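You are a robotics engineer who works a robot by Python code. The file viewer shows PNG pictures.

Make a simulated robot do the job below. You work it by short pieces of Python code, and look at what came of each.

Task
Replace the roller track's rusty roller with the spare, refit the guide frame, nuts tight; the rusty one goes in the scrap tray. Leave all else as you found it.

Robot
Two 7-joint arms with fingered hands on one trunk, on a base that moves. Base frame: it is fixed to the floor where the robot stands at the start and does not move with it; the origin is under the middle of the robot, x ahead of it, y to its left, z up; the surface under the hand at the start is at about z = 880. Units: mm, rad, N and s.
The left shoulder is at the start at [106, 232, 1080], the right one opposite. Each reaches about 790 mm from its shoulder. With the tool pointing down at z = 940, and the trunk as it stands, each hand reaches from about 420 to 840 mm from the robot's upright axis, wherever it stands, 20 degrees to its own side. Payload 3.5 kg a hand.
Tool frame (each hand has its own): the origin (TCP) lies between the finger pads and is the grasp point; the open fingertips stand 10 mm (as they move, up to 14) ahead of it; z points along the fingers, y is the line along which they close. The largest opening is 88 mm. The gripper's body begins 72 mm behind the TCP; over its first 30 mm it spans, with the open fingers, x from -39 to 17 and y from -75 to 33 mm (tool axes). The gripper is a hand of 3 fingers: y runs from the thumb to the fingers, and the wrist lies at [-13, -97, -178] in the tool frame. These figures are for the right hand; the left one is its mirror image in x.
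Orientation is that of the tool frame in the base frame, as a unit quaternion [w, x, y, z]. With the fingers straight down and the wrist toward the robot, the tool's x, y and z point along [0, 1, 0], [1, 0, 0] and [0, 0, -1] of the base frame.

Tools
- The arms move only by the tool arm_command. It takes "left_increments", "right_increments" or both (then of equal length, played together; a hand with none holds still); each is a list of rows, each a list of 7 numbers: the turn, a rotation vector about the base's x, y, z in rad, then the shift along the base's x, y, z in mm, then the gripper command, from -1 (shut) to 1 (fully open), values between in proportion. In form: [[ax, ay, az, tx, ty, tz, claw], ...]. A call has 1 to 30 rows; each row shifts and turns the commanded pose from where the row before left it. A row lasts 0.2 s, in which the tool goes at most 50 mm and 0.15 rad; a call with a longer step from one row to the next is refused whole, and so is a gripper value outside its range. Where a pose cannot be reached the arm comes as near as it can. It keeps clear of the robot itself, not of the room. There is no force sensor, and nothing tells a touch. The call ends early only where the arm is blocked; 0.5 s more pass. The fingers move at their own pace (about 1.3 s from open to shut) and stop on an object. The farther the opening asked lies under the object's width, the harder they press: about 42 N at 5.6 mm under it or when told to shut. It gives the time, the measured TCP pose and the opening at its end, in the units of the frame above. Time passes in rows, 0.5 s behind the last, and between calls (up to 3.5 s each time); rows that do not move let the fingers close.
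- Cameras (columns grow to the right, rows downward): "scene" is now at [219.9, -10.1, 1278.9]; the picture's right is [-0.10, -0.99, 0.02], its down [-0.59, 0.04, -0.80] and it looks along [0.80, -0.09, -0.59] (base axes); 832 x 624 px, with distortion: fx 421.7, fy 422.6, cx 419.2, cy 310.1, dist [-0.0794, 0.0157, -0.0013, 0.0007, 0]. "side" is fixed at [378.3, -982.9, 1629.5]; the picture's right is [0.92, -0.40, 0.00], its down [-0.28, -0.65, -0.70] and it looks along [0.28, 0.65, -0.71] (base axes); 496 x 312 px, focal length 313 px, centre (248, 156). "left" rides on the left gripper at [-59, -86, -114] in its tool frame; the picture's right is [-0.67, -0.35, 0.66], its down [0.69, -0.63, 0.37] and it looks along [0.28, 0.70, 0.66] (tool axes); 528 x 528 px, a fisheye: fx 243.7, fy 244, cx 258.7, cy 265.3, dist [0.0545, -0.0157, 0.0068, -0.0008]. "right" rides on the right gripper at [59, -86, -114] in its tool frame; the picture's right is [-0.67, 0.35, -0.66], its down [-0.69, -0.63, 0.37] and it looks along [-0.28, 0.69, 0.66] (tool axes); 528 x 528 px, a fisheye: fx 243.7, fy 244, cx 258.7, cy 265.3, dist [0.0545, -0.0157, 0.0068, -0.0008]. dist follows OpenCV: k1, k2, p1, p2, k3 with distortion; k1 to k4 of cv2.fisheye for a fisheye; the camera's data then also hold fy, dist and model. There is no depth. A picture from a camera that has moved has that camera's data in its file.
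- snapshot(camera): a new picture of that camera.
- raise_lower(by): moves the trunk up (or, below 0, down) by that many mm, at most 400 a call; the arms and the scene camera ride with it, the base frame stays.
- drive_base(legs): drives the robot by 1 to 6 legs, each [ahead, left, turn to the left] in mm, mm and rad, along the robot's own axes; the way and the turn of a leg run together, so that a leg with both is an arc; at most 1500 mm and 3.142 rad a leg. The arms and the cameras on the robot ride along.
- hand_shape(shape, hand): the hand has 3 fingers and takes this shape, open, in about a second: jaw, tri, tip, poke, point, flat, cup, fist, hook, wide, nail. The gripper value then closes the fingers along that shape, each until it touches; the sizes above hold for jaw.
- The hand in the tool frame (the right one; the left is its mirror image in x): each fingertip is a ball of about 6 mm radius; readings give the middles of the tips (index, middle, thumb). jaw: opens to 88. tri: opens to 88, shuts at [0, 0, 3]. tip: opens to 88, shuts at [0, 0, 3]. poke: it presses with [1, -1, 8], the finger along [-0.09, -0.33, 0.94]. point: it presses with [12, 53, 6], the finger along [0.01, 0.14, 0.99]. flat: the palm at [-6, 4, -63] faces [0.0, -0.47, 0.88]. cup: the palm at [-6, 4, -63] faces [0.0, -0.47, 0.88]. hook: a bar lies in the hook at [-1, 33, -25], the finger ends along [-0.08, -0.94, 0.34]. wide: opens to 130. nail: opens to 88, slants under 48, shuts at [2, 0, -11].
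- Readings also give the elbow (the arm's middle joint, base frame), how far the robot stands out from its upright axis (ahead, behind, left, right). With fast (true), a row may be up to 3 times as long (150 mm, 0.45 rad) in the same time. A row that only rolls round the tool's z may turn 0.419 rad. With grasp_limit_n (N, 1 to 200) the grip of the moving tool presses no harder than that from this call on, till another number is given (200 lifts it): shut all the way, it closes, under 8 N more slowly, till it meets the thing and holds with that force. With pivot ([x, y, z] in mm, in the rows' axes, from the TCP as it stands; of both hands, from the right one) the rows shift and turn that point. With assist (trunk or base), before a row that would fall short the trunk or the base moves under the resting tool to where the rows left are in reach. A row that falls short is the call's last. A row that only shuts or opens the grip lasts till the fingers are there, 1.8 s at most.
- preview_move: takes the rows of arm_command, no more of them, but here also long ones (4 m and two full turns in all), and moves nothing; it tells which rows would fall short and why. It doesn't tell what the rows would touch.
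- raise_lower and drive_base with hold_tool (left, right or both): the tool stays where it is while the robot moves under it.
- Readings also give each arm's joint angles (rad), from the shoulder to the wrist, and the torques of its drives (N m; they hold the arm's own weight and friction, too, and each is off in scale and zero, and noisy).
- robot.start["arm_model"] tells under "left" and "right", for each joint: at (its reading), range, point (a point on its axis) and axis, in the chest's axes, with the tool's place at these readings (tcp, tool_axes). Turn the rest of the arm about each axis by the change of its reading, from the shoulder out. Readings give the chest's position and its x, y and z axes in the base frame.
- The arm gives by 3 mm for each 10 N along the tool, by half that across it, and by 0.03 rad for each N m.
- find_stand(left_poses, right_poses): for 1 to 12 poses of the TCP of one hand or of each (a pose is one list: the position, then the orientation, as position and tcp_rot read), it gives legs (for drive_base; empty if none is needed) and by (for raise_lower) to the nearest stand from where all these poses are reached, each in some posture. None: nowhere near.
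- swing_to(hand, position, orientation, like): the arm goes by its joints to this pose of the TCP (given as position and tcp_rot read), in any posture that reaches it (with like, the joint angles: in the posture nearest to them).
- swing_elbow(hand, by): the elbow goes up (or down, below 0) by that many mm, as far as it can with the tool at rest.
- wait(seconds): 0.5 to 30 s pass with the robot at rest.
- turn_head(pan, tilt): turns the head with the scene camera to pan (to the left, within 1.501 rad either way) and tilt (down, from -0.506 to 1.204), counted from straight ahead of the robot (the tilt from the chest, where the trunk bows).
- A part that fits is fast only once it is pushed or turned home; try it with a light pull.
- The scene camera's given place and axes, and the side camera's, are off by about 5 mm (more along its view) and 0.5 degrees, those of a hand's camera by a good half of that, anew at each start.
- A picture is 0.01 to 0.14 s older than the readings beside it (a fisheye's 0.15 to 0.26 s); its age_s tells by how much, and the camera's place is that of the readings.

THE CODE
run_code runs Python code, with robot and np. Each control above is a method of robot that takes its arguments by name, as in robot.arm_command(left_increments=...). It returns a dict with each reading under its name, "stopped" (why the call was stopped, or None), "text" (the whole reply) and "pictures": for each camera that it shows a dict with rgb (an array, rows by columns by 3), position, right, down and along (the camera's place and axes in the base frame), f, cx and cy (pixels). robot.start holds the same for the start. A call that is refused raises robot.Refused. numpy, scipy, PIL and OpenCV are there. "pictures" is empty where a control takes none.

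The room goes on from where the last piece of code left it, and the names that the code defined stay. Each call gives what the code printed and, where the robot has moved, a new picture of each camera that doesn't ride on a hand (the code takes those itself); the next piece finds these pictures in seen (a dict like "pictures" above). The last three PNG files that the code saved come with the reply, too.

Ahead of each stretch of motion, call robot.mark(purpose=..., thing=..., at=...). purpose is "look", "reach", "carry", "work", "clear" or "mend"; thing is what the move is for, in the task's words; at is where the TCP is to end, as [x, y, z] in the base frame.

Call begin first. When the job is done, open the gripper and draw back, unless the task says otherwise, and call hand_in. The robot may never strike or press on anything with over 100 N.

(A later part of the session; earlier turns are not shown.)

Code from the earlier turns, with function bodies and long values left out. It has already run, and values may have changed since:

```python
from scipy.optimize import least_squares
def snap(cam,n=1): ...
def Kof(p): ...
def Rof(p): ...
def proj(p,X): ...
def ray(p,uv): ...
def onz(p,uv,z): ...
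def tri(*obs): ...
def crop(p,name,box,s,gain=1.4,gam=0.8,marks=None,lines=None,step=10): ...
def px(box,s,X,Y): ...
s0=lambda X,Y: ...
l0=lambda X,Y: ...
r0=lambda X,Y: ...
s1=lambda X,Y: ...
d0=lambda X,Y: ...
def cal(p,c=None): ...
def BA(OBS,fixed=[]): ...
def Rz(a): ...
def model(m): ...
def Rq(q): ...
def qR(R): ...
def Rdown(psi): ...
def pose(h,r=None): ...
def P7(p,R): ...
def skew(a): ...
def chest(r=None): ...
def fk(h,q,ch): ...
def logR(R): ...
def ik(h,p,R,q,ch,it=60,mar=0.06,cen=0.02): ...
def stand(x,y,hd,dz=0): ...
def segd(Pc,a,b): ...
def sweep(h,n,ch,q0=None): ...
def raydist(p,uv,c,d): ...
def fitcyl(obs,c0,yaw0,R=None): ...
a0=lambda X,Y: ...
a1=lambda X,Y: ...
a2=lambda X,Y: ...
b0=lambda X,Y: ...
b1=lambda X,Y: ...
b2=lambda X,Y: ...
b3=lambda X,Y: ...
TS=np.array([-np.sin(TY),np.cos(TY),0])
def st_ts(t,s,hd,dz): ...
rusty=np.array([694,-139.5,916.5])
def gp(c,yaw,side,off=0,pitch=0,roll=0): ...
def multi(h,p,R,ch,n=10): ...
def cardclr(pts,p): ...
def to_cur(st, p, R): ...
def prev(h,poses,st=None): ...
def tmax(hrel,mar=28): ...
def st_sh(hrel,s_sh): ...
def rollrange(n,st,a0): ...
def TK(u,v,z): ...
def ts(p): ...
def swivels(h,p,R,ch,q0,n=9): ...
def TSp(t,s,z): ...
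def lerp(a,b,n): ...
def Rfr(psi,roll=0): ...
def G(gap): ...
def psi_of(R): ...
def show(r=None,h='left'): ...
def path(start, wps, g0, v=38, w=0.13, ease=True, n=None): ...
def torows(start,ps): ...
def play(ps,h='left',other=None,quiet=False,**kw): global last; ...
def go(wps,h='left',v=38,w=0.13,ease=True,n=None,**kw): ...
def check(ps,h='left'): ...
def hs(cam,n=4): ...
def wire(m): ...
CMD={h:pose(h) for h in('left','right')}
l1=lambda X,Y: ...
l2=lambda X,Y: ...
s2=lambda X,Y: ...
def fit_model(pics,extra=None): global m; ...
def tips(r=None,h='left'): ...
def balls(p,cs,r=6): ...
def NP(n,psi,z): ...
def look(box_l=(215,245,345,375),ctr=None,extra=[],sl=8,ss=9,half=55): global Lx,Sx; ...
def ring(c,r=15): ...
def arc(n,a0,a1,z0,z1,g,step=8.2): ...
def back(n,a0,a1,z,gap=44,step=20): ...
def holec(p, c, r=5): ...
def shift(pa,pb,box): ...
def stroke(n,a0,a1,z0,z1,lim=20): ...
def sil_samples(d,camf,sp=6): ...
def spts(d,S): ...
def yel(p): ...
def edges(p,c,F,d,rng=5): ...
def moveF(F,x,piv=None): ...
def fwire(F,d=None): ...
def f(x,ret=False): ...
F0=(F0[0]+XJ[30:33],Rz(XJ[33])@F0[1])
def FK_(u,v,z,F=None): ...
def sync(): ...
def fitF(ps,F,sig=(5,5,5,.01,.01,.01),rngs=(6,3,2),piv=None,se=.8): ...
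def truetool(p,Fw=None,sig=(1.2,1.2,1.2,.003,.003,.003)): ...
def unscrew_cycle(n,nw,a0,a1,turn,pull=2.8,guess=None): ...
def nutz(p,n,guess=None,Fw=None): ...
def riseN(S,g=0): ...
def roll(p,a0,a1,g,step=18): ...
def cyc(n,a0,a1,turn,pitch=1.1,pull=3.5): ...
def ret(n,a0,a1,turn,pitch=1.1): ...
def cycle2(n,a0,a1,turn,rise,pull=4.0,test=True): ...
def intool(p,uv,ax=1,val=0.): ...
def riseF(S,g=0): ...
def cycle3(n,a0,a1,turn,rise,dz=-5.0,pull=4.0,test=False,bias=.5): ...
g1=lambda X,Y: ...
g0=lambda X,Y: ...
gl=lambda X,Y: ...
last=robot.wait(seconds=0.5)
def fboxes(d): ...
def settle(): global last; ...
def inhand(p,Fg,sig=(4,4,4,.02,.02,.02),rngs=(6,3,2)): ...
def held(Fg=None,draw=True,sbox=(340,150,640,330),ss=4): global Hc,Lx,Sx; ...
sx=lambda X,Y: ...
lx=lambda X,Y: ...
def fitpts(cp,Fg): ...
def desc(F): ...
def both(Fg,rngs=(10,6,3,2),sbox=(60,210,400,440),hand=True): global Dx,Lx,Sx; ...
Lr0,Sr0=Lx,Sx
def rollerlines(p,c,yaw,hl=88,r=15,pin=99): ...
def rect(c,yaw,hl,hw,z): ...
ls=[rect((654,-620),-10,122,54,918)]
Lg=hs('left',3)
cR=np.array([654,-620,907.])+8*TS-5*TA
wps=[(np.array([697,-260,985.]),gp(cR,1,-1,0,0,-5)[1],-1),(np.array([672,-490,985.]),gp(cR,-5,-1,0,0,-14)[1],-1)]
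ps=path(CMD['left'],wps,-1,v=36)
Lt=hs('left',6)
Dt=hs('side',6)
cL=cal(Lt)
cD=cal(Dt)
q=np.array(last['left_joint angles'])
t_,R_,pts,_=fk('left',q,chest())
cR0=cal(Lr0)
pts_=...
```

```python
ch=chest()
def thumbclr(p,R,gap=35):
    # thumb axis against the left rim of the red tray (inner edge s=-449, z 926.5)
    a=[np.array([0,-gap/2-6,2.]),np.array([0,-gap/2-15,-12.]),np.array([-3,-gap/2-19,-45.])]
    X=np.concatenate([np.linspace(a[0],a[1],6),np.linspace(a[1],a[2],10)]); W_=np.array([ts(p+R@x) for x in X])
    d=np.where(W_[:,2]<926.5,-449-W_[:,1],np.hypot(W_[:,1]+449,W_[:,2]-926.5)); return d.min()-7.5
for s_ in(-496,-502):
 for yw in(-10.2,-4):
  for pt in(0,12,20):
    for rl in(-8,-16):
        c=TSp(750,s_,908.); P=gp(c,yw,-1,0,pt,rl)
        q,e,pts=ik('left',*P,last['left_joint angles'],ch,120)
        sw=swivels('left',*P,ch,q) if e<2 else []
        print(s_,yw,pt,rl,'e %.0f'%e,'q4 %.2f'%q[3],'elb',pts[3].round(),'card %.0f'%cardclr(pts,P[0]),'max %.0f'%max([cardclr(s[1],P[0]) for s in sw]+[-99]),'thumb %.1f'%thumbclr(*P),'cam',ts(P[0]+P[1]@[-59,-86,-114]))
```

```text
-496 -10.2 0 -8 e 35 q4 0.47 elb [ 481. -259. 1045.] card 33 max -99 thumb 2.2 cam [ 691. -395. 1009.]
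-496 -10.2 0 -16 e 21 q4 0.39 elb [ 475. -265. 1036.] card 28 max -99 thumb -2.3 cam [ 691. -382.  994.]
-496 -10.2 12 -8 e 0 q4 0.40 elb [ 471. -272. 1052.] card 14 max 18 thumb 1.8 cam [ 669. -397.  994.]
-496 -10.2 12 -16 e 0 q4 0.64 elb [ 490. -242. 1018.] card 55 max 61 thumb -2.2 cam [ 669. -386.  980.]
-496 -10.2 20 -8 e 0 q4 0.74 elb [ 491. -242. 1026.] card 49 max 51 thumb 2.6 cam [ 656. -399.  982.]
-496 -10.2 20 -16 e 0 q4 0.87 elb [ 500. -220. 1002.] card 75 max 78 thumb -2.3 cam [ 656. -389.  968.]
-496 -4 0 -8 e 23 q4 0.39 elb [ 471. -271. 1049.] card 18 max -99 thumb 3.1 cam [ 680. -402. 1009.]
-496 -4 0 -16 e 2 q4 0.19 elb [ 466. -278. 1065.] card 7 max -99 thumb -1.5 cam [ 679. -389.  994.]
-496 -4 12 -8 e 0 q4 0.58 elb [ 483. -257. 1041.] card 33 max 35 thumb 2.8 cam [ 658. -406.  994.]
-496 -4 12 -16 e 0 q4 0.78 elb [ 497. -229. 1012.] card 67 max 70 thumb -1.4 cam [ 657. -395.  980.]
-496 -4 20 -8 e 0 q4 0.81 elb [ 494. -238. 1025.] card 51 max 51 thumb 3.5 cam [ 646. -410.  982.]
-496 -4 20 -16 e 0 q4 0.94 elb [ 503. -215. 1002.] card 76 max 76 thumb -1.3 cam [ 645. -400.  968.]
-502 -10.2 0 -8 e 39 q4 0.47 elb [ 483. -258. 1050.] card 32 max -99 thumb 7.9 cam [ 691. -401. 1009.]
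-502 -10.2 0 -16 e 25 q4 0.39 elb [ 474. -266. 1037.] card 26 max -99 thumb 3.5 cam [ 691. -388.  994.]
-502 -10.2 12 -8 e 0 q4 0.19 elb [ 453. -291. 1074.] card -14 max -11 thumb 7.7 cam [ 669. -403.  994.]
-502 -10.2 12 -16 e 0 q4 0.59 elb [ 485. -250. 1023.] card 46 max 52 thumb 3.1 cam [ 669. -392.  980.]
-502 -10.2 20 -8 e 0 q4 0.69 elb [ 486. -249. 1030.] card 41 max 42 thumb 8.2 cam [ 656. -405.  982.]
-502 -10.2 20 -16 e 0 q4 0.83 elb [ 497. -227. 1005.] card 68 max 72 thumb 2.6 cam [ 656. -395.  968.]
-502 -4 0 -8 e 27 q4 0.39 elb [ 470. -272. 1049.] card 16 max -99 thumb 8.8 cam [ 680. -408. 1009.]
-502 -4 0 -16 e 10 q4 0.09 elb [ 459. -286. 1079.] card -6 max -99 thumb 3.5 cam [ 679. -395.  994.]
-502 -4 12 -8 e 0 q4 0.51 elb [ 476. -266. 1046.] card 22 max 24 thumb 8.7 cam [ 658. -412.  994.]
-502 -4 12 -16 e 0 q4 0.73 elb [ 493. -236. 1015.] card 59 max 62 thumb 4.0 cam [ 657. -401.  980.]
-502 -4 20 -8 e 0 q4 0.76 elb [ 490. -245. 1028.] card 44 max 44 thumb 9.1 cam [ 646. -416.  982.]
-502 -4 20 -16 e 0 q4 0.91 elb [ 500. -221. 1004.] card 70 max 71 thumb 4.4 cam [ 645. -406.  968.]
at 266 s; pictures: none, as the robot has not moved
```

```python
cT=TSp(753,-502,909.); PT=gp(cT,-7,-1,0,15,-16); sag=np.array([4,4.5,-4.5])
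robot.mark(purpose='carry',thing='rusty roller',at=[float(x) for x in cT])
ps=path(CMD['left'],[(PT[0]-sag+[3,15,66],PT[1],-1),(PT[0]-sag+[0,0,50],PT[1],-1)],-1,v=22,w=0.07); print(len(ps),check(ps+[(PT[0]-sag,PT[1],-1)]))
play(ps+[ps[-1]])
Lx=hs('left',4); Dx=hs('side',6); cL=cal(Lx); cD=cal(Dx)
tray=[[TSp(t,s,926.5) for t,s in((633,-446),(874,-446),(874,-551),(633,-551),(633,-446))]]
crop(cL,'a.png',(0,0,528,528),2,1.3,step=50,lines=tray); crop(cD,'b.png',(130,60,380,290),4,1.2,step=20,lines=tray)
q=np.array(last['left_joint angles']); t_,R_,pts,_=fk('left',q,chest()); print(cardclr(pts,t_),pts[3],ts(pose('left')[0]))
```

```text
9 None
t 268.3 left p [ 651.3 -632.2  962.2] psi -97.0 dp [ 3.1  -0.29 -1.3 ] dr [ 0.19  0.05 -0.01] gap 26.7 stop None
   tips [[-4.1, 19.5, 3.3], [9.5, 20.3, 3.3], [-0.4, -19.4, 1.7]] q [1.595, 0.506, -0.632, 0.745, 1.59, -1.082, -0.367] elb [498.2, -235.3, 1046.2] tq [26.9, 5.62, 4.51, 3.66, 0.14, 1.03, 0.02] chest [50.1, -202.5, 1069.8]
47.06582660708244 [ 496.16 -239.29 1045.92] [ 753. -507.  962.]
at 268 s; pictures: scene, side, a.png, b.png
```

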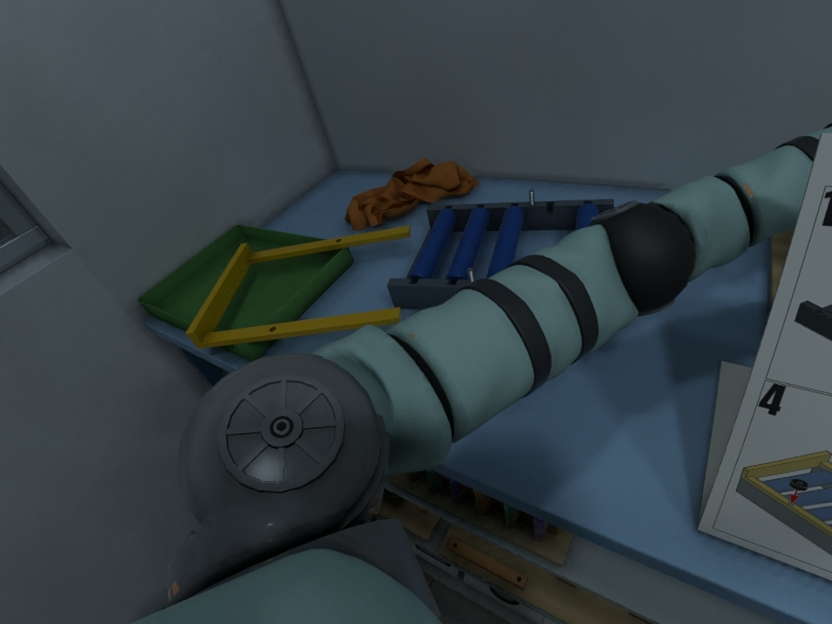

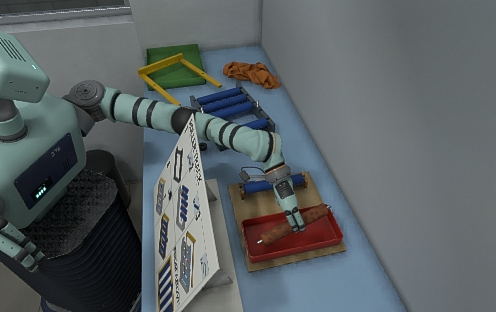

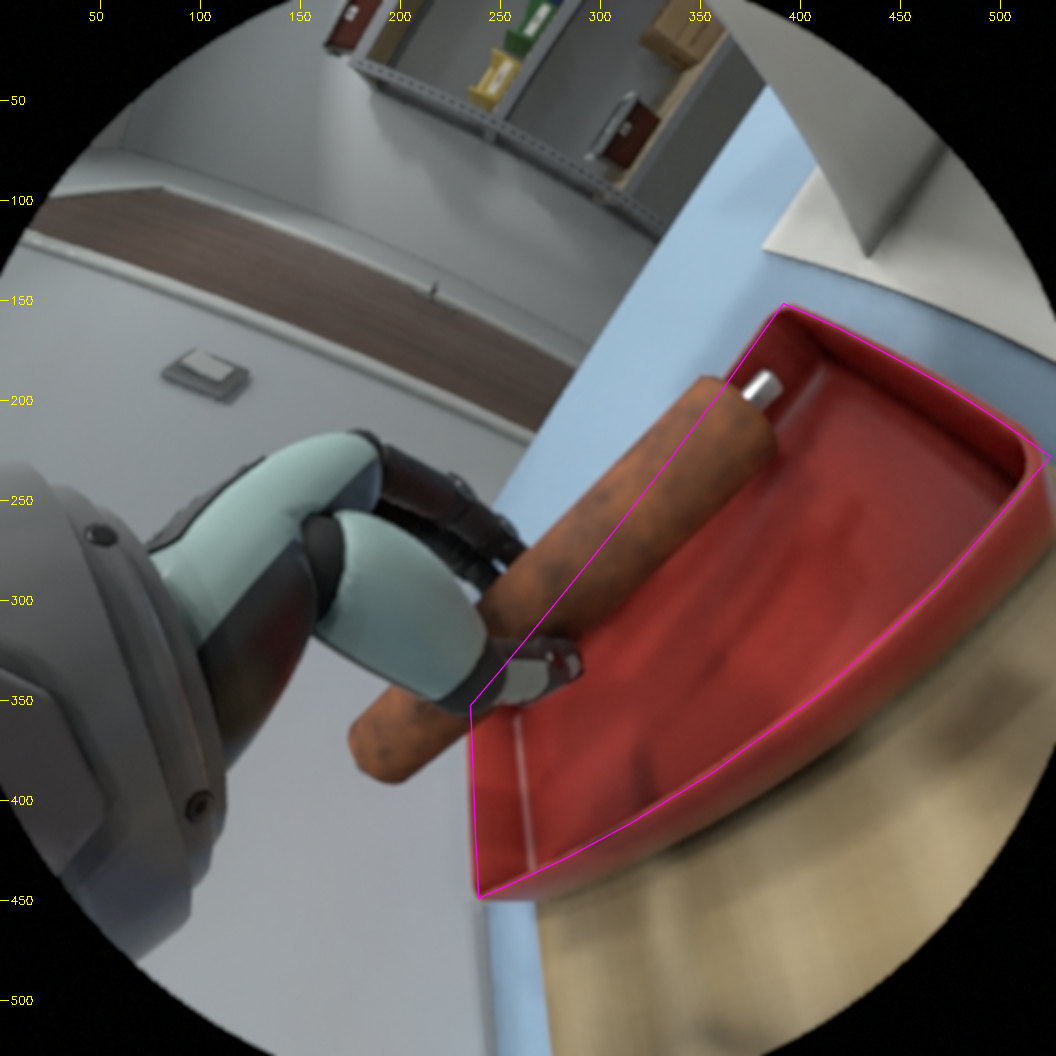

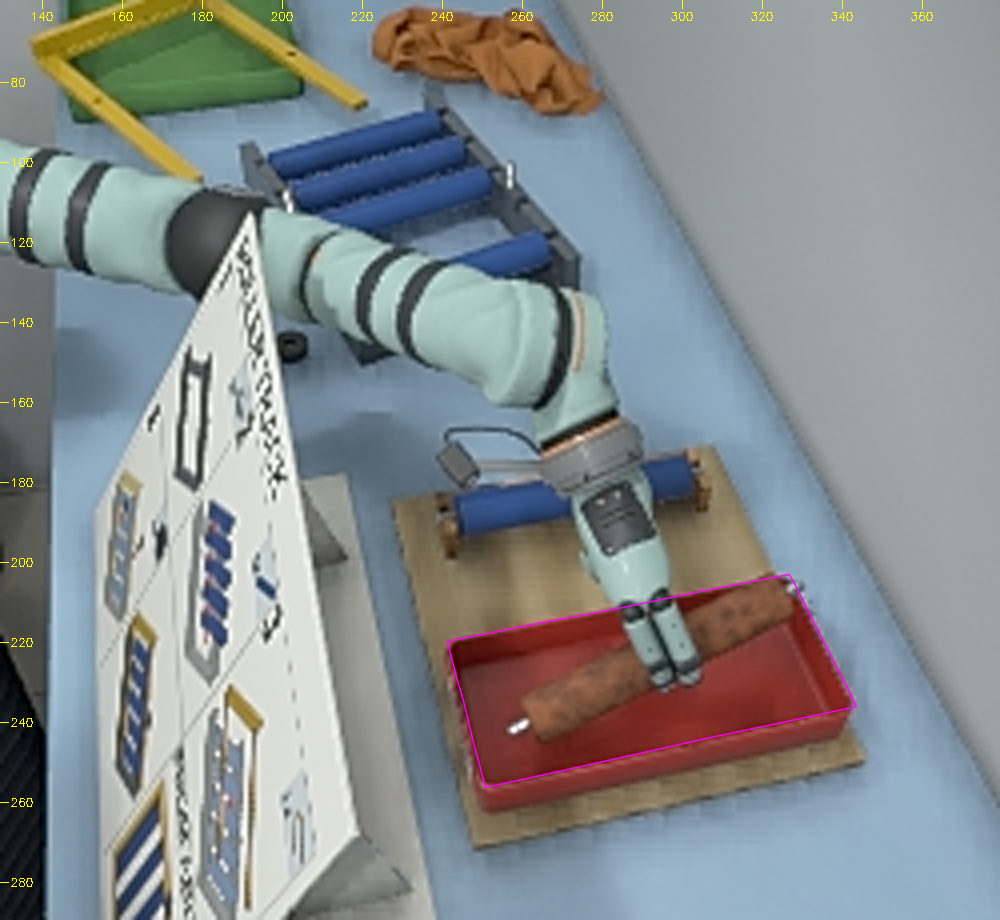

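```python
p0,R0_=CMD['left']; tg=p0+3*TS; tg[2]=911
ps=path(CMD['left'],[(tg,R0_,-1)],-1,v=9); print(len(ps),check(ps))
play(ps+[ps[-1]])
Lx=hs('left',4); Dx=hs('side',6); cL=cal(Lx); cD=cal(Dx)
c_=pose('left')[0].copy(); c_[2]=906
crop(cL,'a.png',(0,0,528,528),2,1.3,step=50,lines=tray+rollerlines(cL,c_,-7)); crop(cD,'b.png',(220,150,360,280),8,1.2,step=20,lines=rollerlines(cD,c_,-7))
q=np.array(last['left_joint angles']); t_,R_,pts,_=fk('left',q,chest()); print(cardclr(pts,t_),pts[3],ts(pose('left')[0]))
```

```text
8 None
t 270.4 left p [ 650.8 -629.3  912.6] psi -96.9 dp [ 2.07 -0.34  1.6 ] dr [-0.16  0.2   0.04] gap 27.0 stop None
   tips [[-4.1, 19.5, 3.3], [9.5, 20.3, 3.3], [-0.4, -19.4, 1.7]] q [1.515, 0.513, -0.665, 0.789, 1.574, -0.991, -0.401] elb [497.3, -229.6, 1013.4] tq [18.13, 4.82, 2.32, 1.92, -0.21, -0.62, -0.05] chest [49.2, -203.2, 1065.0]
64.37391263589775 [ 497.61 -230.01 1015.39] [ 752. -504.  913.]
at 270 s; pictures: scene, side, a.png, b.png
```

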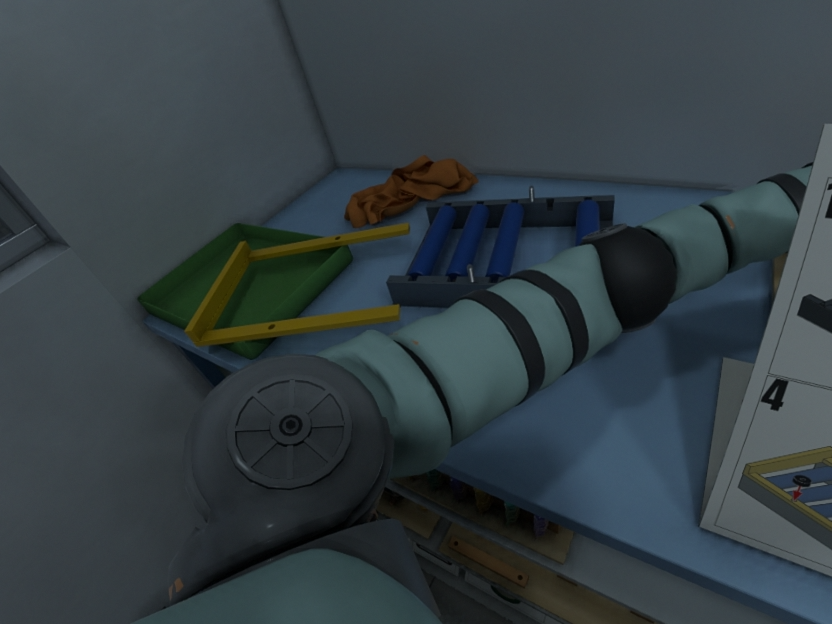

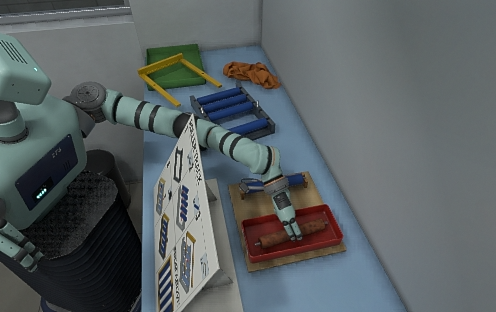

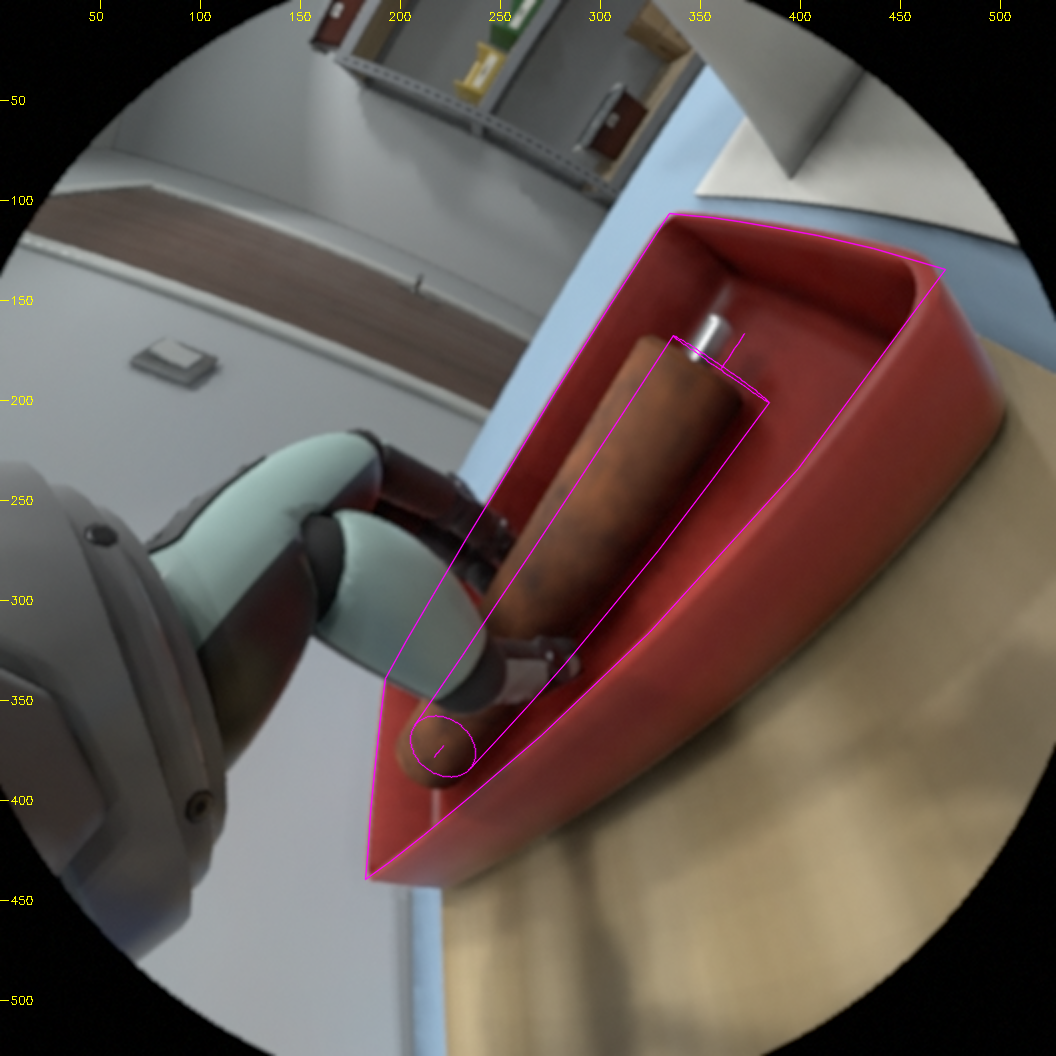

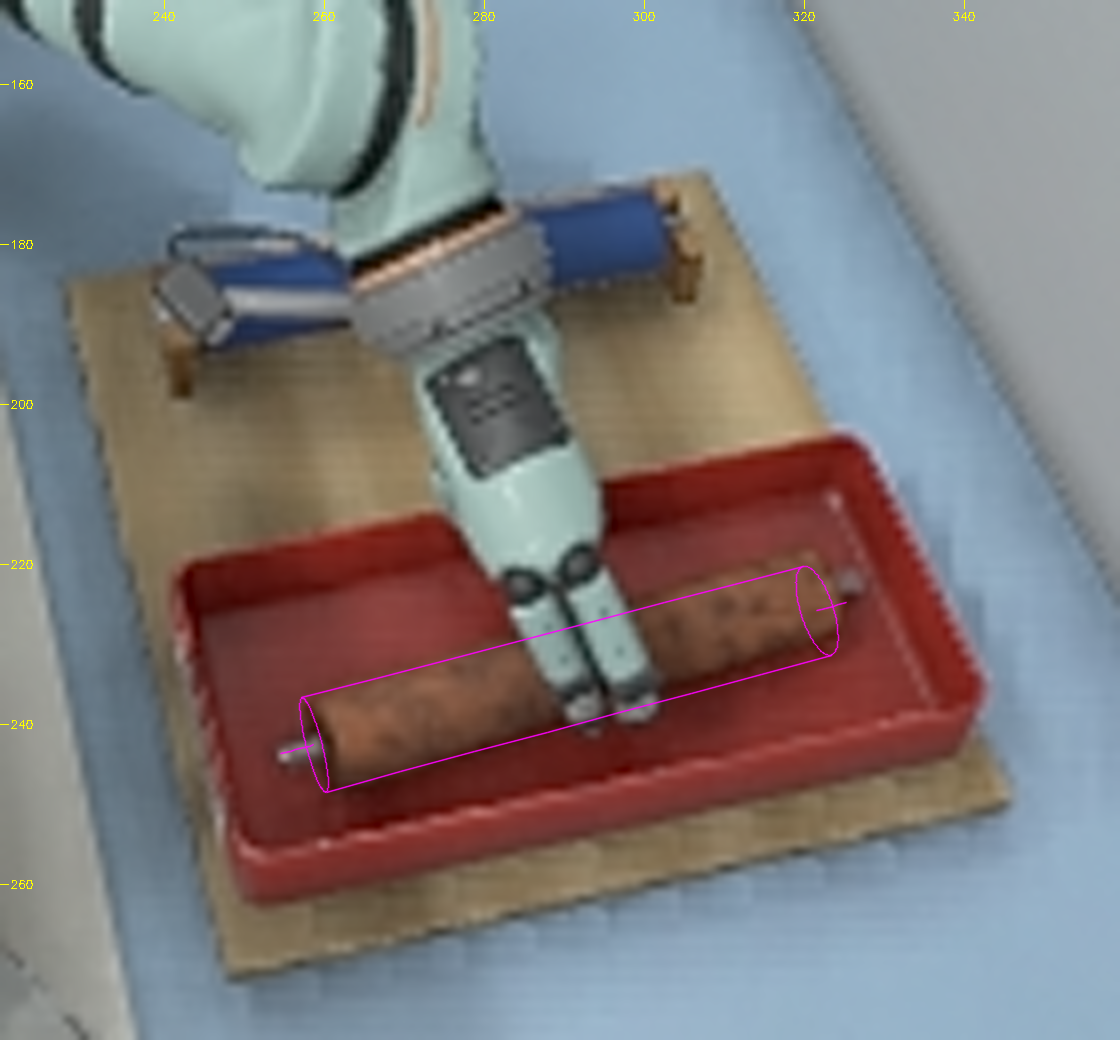

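```python
p0,R0_=CMD['left']
spare=np.array([681,-462.3,917.])
robot.mark(purpose='clear',thing='rusty roller',at=[float(x) for x in p0+[0,4,55]])
Rs=Rdown(-100.4); pre=spare+[-2,-1,60]
ps=path((p0+[0,0,1.5],R0_),[(p0+[-3,5,58],R0_,G(40)),(pre+[0,0,4],Rs,G(44)),(pre,Rs,G(44))],G(38),v=26,w=0.08)
print(len(ps),check(ps))
q=np.array(last['left_joint angles']); ch=chest(); cl=[]
for p,R,g in ps:
    q,e,pts=ik('left',p,R,q,ch); cl.append(int(cardclr(pts,p)))
print(cl)
if min(cl)>40 and check(ps) is None:
    play([(p0+[0,0,1.5],R0_,G(38)),(p0+[0,0,1.5],R0_,G(38))]+ps[:4],quiet=True)
    robot.mark(purpose='reach',thing='spare roller',at=[float(x) for x in spare])
    play(ps[4:]+[ps[-1]])
    Lx=hs('left',6); Dx=hs('side',6); cL=cal(Lx); cD=cal(Dx)
    crop(cL,'a.png',(130,100,528,498),3,1.3,step=50,lines=rollerlines(cL,spare,-10.4)); crop(cD,'b.png',(220,130,360,280),7,1.2,step=20,lines=rollerlines(cD,spare,-10.4))
```

```text
11 None
[59, 57, 54, 63, 71, 79, 88, 97, 107, 114, 117]
t 273.7 left p [ 683.  -462.4  975.8] psi -100.3 dp [ 4.   0.9 -1.2] dr [-0.24 -0.09  0.07] gap 42.9 stop None
   tips [[-4.9, 28.5, 2.4], [9.7, 27.6, 3.4], [-0.2, -28.3, 2.0]] q [1.55, 0.829, -0.593, 0.895, 2.087, -1.759, -0.154] elb [537.2, -155.0, 1060.6] tq [23.76, 5.77, 4.73, 2.23, 0.23, 0.52, 0.02] chest [50.4, -203.8, 1065.2]
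at 274 s; pictures: scene, side, a.png, b.png
```

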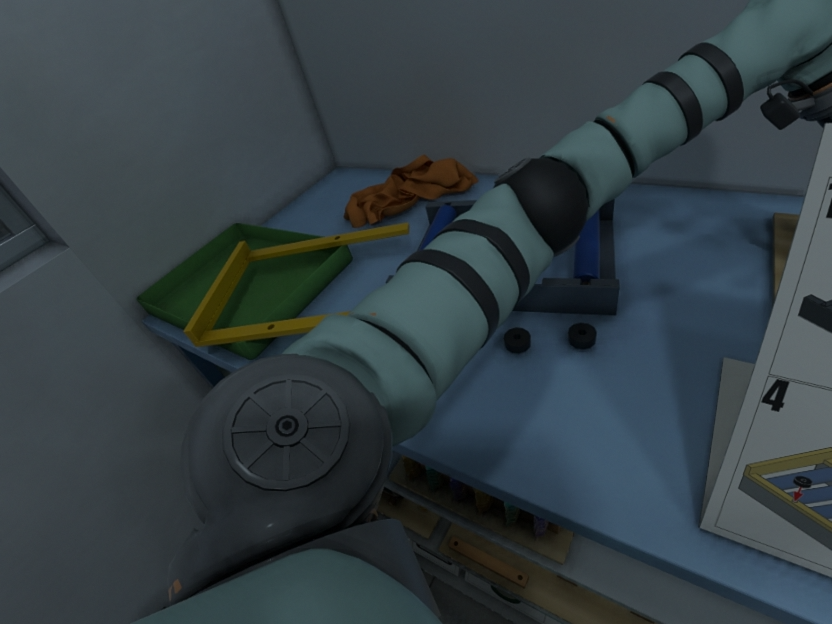

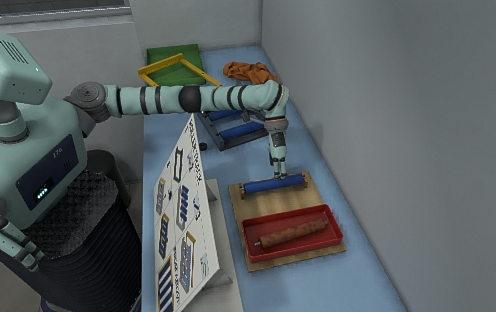

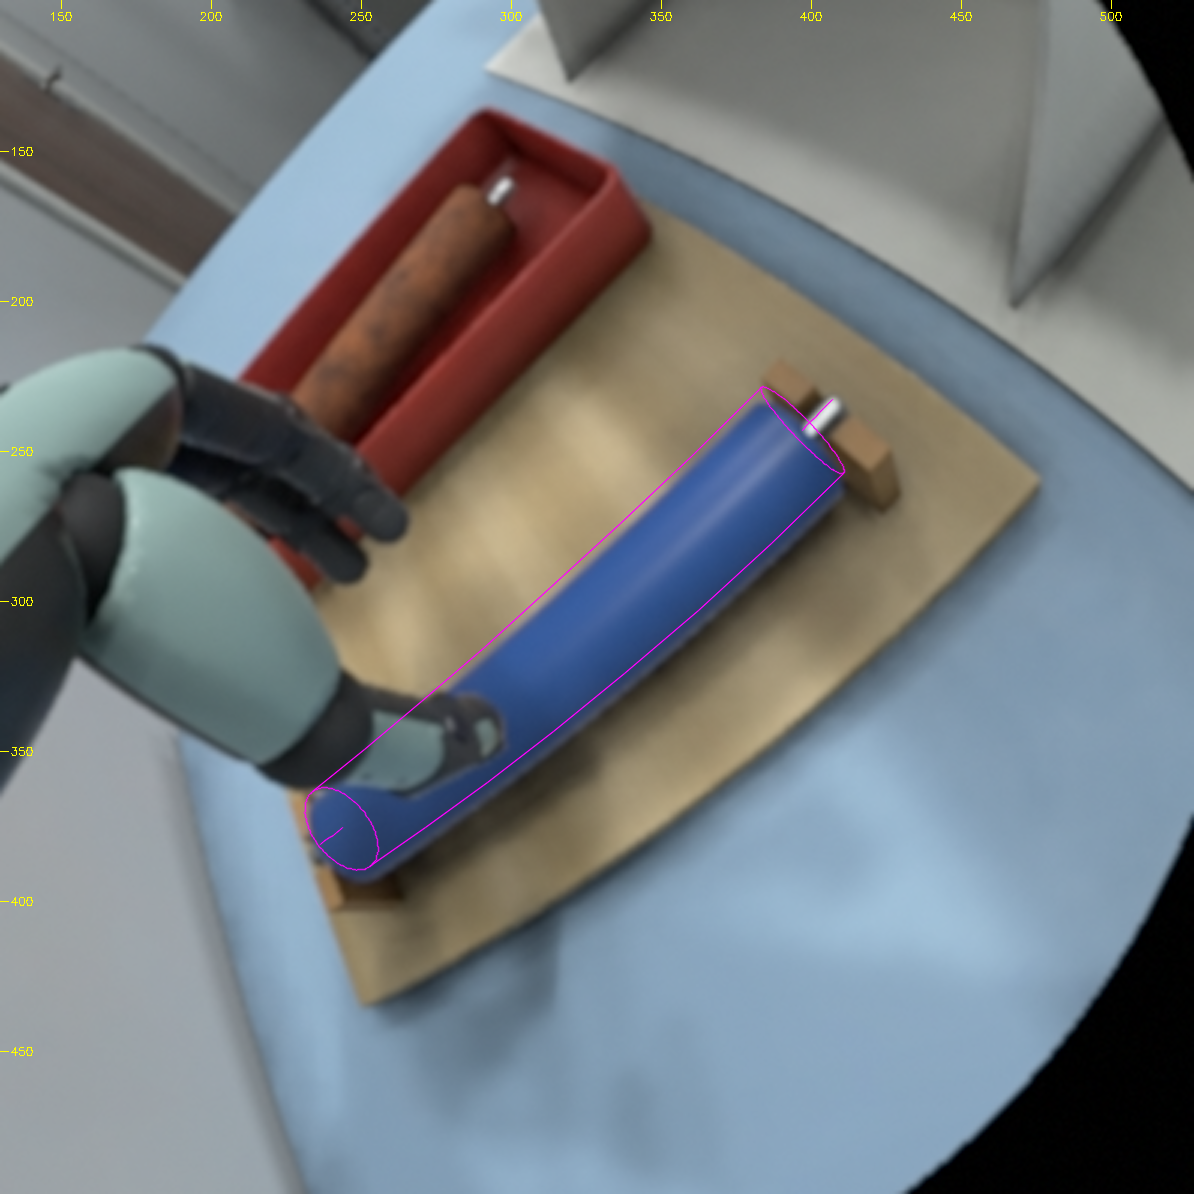

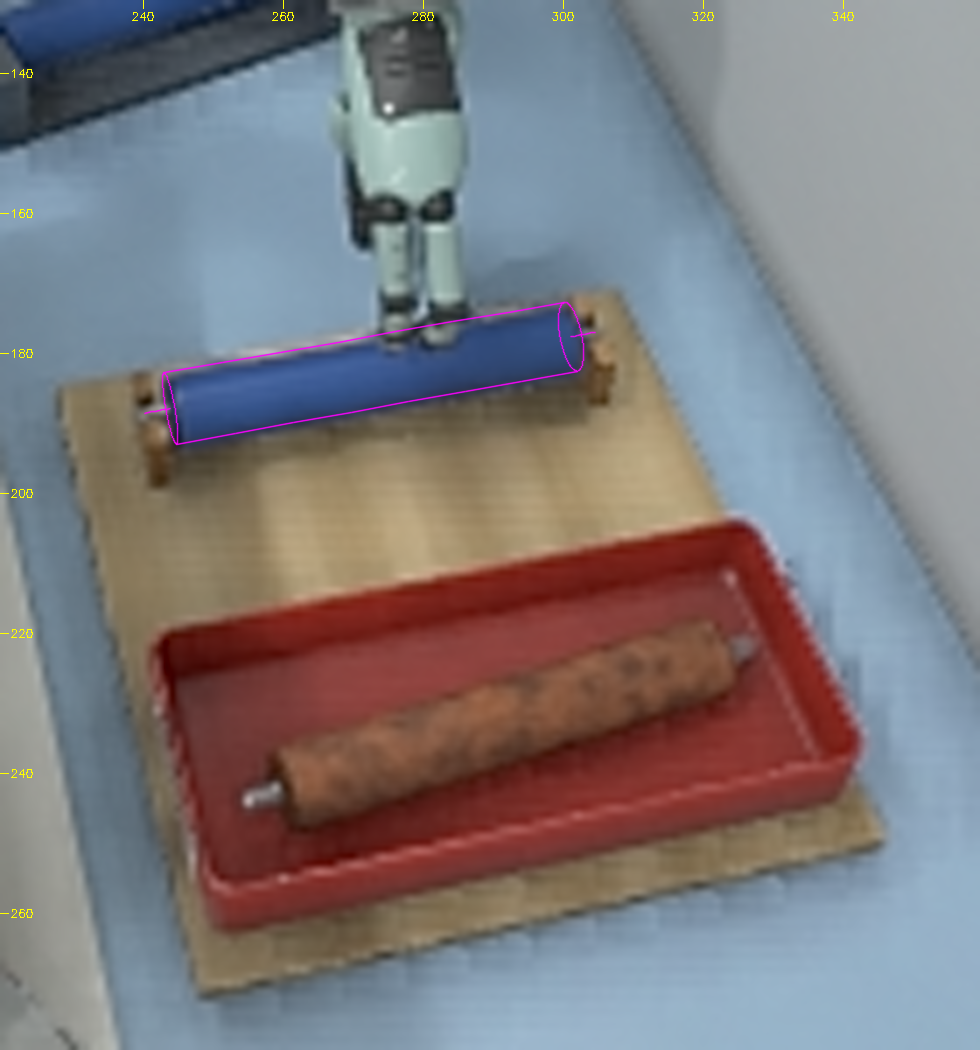

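```python
from scipy.ndimage import map_coordinates as mc
def silpts(c,ctr,d,hl=86.5,r=15,n=24):
    o=c['position']-ctr; ax=o@d; o=o-d*ax; D=np.linalg.norm(o); o/=D; nn=np.cross(d,o); a=r/D; X=[];Tn=[]
    for sg in(-1,1):
        e=r*(a*o+sg*np.sqrt(1-a*a)*nn)
        for s in np.linspace(-hl+6,hl-6,n): X.append(ctr+e+s*d); Tn.append(d)
    th0=np.arccos(a)
    for sg in(-1,1):
        facing=sg*ax>hl
        ths=np.linspace(-th0*.7,th0*.7,9) if not facing else np.pi+np.linspace(-(np.pi-th0)*.7,(np.pi-th0)*.7,9)
        for t in ths:
            X.append(ctr+sg*hl*d+r*(np.cos(t)*o+np.sin(t)*nn)); Tn.append(-np.sin(t)*o+np.cos(t)*nn)
    return np.array(X),np.array(Tn)
def colr(rgb,kind):
    s=rgb.sum(-1)+20
    return (rgb[...,2]-rgb[...,1])/s if kind=='blue' else (rgb[...,0]-rgb[...,2])/s
def dvec(y,p): return np.array([np.cos(y)*np.cos(p),np.sin(y)*np.cos(p),np.sin(p)])
def fitroller(ps,ctr,yaw,kind='blue',pitch=0,sig=(5,5,5,.05,.05),hl=86.5,r=15,rngs=(8,4,2.5),freehl=False,draw=None):
    cs=[cal(p) for p in ps]; x0=np.r_[ctr,np.radians(yaw),np.radians(pitch),hl,r]; x=x0.copy(); sg=np.r_[sig,3 if freehl else 1e-3,1 if freehl else 1e-3]
    thr=0.10 if kind=='blue' else 0.10
    for rg in rngs:
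        obs=[]
        for c in cs:
            X,Tn=silpts(c,x[:3],dvec(*x[3:5]),x[5],x[6]); uv=proj(c,X); tn=proj(c,X+Tn*.2)-uv; tn/=np.linalg.norm(tn,axis=1)[:,None]; nr=np.c_[-tn[:,1],tn[:,0]]
            d=dvec(*x[3:5]); inn=x[:3]+np.outer(np.clip((X-x[:3])@d,-x[5]+15,x[5]-15),d); nr*=np.sign(((uv-proj(c,inn))*nr).sum(1))[:,None]
            k=np.arange(-rg-2.5,rg+2.51,.25); P_=uv[:,None]+k[None,:,None]*nr[:,None]
            col=np.stack([mc(c['rgb'][...,j],[P_[...,1],P_[...,0]],order=1,mode='nearest') for j in range(3)],-1)
            ok=[];E=[]
            for i in range(len(X)):
                g=np.linalg.norm(col[i,4:]-col[i,:-4],axis=1); kk=k[2:-2]; cr=colr(col[i],kind)
                ins=np.interp(kk-2.2,k,cr); out=np.interp(kk+2.2,k,cr)
                g=g*((ins>thr)&(out<ins-.04)&(np.abs(kk)<=rg))
                if g.max()<4: continue
                j=g.argmax(); sl=slice(max(j-3,0),j+4); w=g[sl]**2; ok.append(i); E.append(uv[i]+nr[i]*(w@kk[sl])/w.sum())
            obs.append((np.array(ok,int),np.array(E).reshape(-1,2),nr[ok]))
        def er(x): return np.concatenate([((proj(c,silpts(c,x[:3],dvec(*x[3:5]),x[5],x[6])[0][ok])-E)*nr).sum(1) for c,(ok,E,nr) in zip(cs,obs) if len(ok)])
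        sc=1.5 if rg>5 else .6
        def f(x):
            r_=er(x)/sc; return np.r_[np.sign(r_)*np.sqrt(np.log1p(r_**2))*sc/.8,(x-x0)/sg]
        x=least_squares(f,x,x_scale=[1,1,1,.01,.01,1,1]).x
    return x[:3],np.degrees(x[3]),np.degrees(x[4]),x[5:],[len(o[0]) for o in obs],float(np.median(np.abs(er(x))))
Ls0=Lx
print('rusty pre',fitroller([Lr0,Sr0],rusty,3.3,'rust',freehl=True))
print('rusty pre, hand only',fitroller([Lr0],rusty,3.3,'rust',sig=(5,5,.3,.05,.003)))
print('rusty seated hand',fitroller([Lg],rusty,3.3,'rust',sig=(5,5,.3,.05,.003)),Lg['tool'][0])
print('rusty seated hand free',fitroller([Lg],rusty,3.3,'rust'),Lg['tool'][0])
for v in(-110,0,55,110):
    print(v,fitroller([Lr0,Sr0],rusty+(v+55)*F0[1][:,1],3.3,'blue',freehl=True))
print('spare',fitroller([Ls0,Dx],spare,-10.4,freehl=True))
print('spare',fitroller([Ls0],spare,-10.4,sig=(5,5,5,.05,.003)))
print('spare',fitroller([Ls0,Lt,Lr0,Dx],spare,-10.4,sig=(5,5,5,.05,.003)))
```

```text
rusty pre (array([ 694.53, -138.26,  915.78]), np.float64(3.5594755425039684), np.float64(0.06805810659386285), array([87.07, 15.78]), [59, 55], 0.24268853438990443)
rusty pre, hand only (array([ 694.14, -137.72,  916.7 ]), np.float64(4.196687602796247), np.float64(0.015091460948480467), array([86.5, 15. ]), [60], 0.7820702069330772)
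rusty seated hand (array([ 694.28, -138.45,  916.39]), np.float64(3.6003454496467135), np.float64(-0.06647783761744894), array([86.5, 15. ]), [49], 0.34636307412649114) [ 694.1 -138.8  915.8]
rusty seated hand free (array([ 694.62, -137.75,  916.93]), np.float64(2.918856652600797), np.float64(-0.9562251674911179), array([86.5, 15. ]), [49], 0.45865947469327806) [ 694.1 -138.8  915.8]
-110 (array([ 699.17, -194.74,  914.55]), np.float64(3.8351092174655936), np.float64(0.18433474297669622), array([88.3 , 15.23]), [52, 55], 0.2700686353091522)
0 (array([690.92, -82.52, 916.19]), np.float64(3.542644361750794), np.float64(0.20917511877331582), array([87.16, 15.6 ]), [65, 55], 0.3974604100063708)
55 (array([686.52, -27.43, 917.34]), np.float64(3.964053256479731), np.float64(0.4143489222488232), array([86.16, 15.45]), [66, 58], 0.29720353273401223)
110 (array([685.85,  27.63, 920.58]), np.float64(4.640070527924371), np.float64(-3.1552859765146026), array([85.68, 16.08]), [16, 61], 0.2779265732910403)
spare (array([ 683.51, -461.2 ,  912.97]), np.float64(-10.183734979159928), np.float64(-0.22699424576304042), array([88.61, 16.01]), [60, 66], 0.23998982833423577)
spare (array([ 682.66, -457.41,  919.66]), np.float64(-10.011363280641131), np.float64(-0.06405095489630601), array([86.5, 15. ]), [60], 0.5061855463643345)
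spare (array([ 682.24, -460.13,  917.69]), np.float64(-9.974805543417833), np.float64(0.10339010495117175), array([86.5, 15. ]), [60, 66, 66, 66], 0.8893444386803089)
at 274 s; pictures: none, as the robot has not moved
```

```python
kw=dict(hl=87,r=15.7)
print('rusty pre',fitroller([Lr0,Sr0],rusty,3.3,'rust',sig=(5,5,5,.05,.003),**kw))
print('rusty pre hand',fitroller([Lr0],rusty,3.3,'rust',sig=(5,5,5,.05,.003),**kw))
print('rusty seat hand',fitroller([Lg],rusty,3.3,'rust',sig=(5,5,5,.05,.003),**kw))
print('spare hand',fitroller([Ls0],spare,-10.4,sig=(5,5,5,.05,.003),**kw))
o=fitroller([Ls0,Lt,Dx],spare,-10.4,sig=(5,5,5,.05,.003),**kw); print('spare',o)
spare=o[0]
Rs=Rdown(-100.1); tg=spare+[-.3,-.4,-.2]-np.array([3.5,.7,-1.4]); print(tg)
robot.mark(purpose='reach',thing='spare roller',at=[float(x) for x in tg])
ps=path(CMD['left'],[(tg+[0,0,25],Rs,G(42)),(tg,Rs,G(42))],G(44),v=16); print(len(ps),check(ps))
play(ps+[ps[-1]]*2)
Lx=hs('left',4); Dx=hs('side',5); cL=cal(Lx); cD=cal(Dx)
o=fitroller([Lx],spare,-10.1,sig=(5,5,2,.05,.003),**kw); t_,R_=pose('left'); print(o,'in tool',R_.T@(o[0]-t_))
o=fitroller([Lg],rusty,3.3,'rust',sig=(5,5,2,.05,.003),**kw); t_,R_=Lg['tool']; print(o,'in tool',R_.T@(o[0]-t_))
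crop(cL,'a.png',(130,100,470,440),3,1.4,step=50); crop(cD,'b.png',(220,130,360,280),7,1.2,step=20)
```

```text
rusty pre (array([ 694.55, -138.23,  915.8 ]), np.float64(3.5632515850208963), np.float64(0.02041797679011737), array([87. , 15.7]), [59, 55], 0.25411690719325764)
rusty pre hand (array([ 694.28, -138.1 ,  916.08]), np.float64(3.5940562154344415), np.float64(-0.0008172833677465597), array([87. , 15.7]), [59], 0.23426133468380506)
rusty seat hand (array([ 694.73, -139.47,  914.39]), np.float64(3.7998403629718123), np.float64(0.036488125408880245), array([87. , 15.7]), [46], 0.24779205261255932)
spare hand (array([ 682.73, -459.32,  916.38]), np.float64(-10.084879676020904), np.float64(-0.013107970261420162), array([87. , 15.7]), [60], 0.14084563856280957)
spare (array([ 682.35, -461.65,  916.16]), np.float64(-9.917109836589347), np.float64(0.05697884650769538), array([87. , 15.7]), [60, 66, 66], 0.6617550295549756)
[ 678.55 -462.75  917.36]
6 None
t 275.4 left p [ 683.6 -462.7  914.2] psi -100.0 dp [ 5.05  0.05 -3.16] dr [0.   0.   0.12] gap 42.7 stop None
   tips [[-5.5, 27.2, 2.5], [9.7, 27.6, 3.4], [-0.2, -28.3, 2.0]] q [1.426, 0.82, -0.614, 0.946, 2.023, -1.616, -0.236] elb [540.2, -141.8, 1028.9] tq [23.05, 6.94, 5.19, 3.05, 0.34, 0.47, 0.05] chest [51.0, -202.0, 1067.7]
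(array([ 683.12, -463.18,  916.44]), np.float64(-10.004298277956947), np.float64(0.02275113743555742), array([87. , 15.7]), [53], 0.2707203580644738) in tool [-0.39  0.56 -2.24]
(array([ 694.74, -139.44,  914.44]), np.float64(3.774332360300566), np.float64(0.023827220297032155), array([87. , 15.7]), [46], 0.23756238544617428) in tool [0.6  0.68 1.36]
at 275 s; pictures: scene, side, a.png, b.png
```

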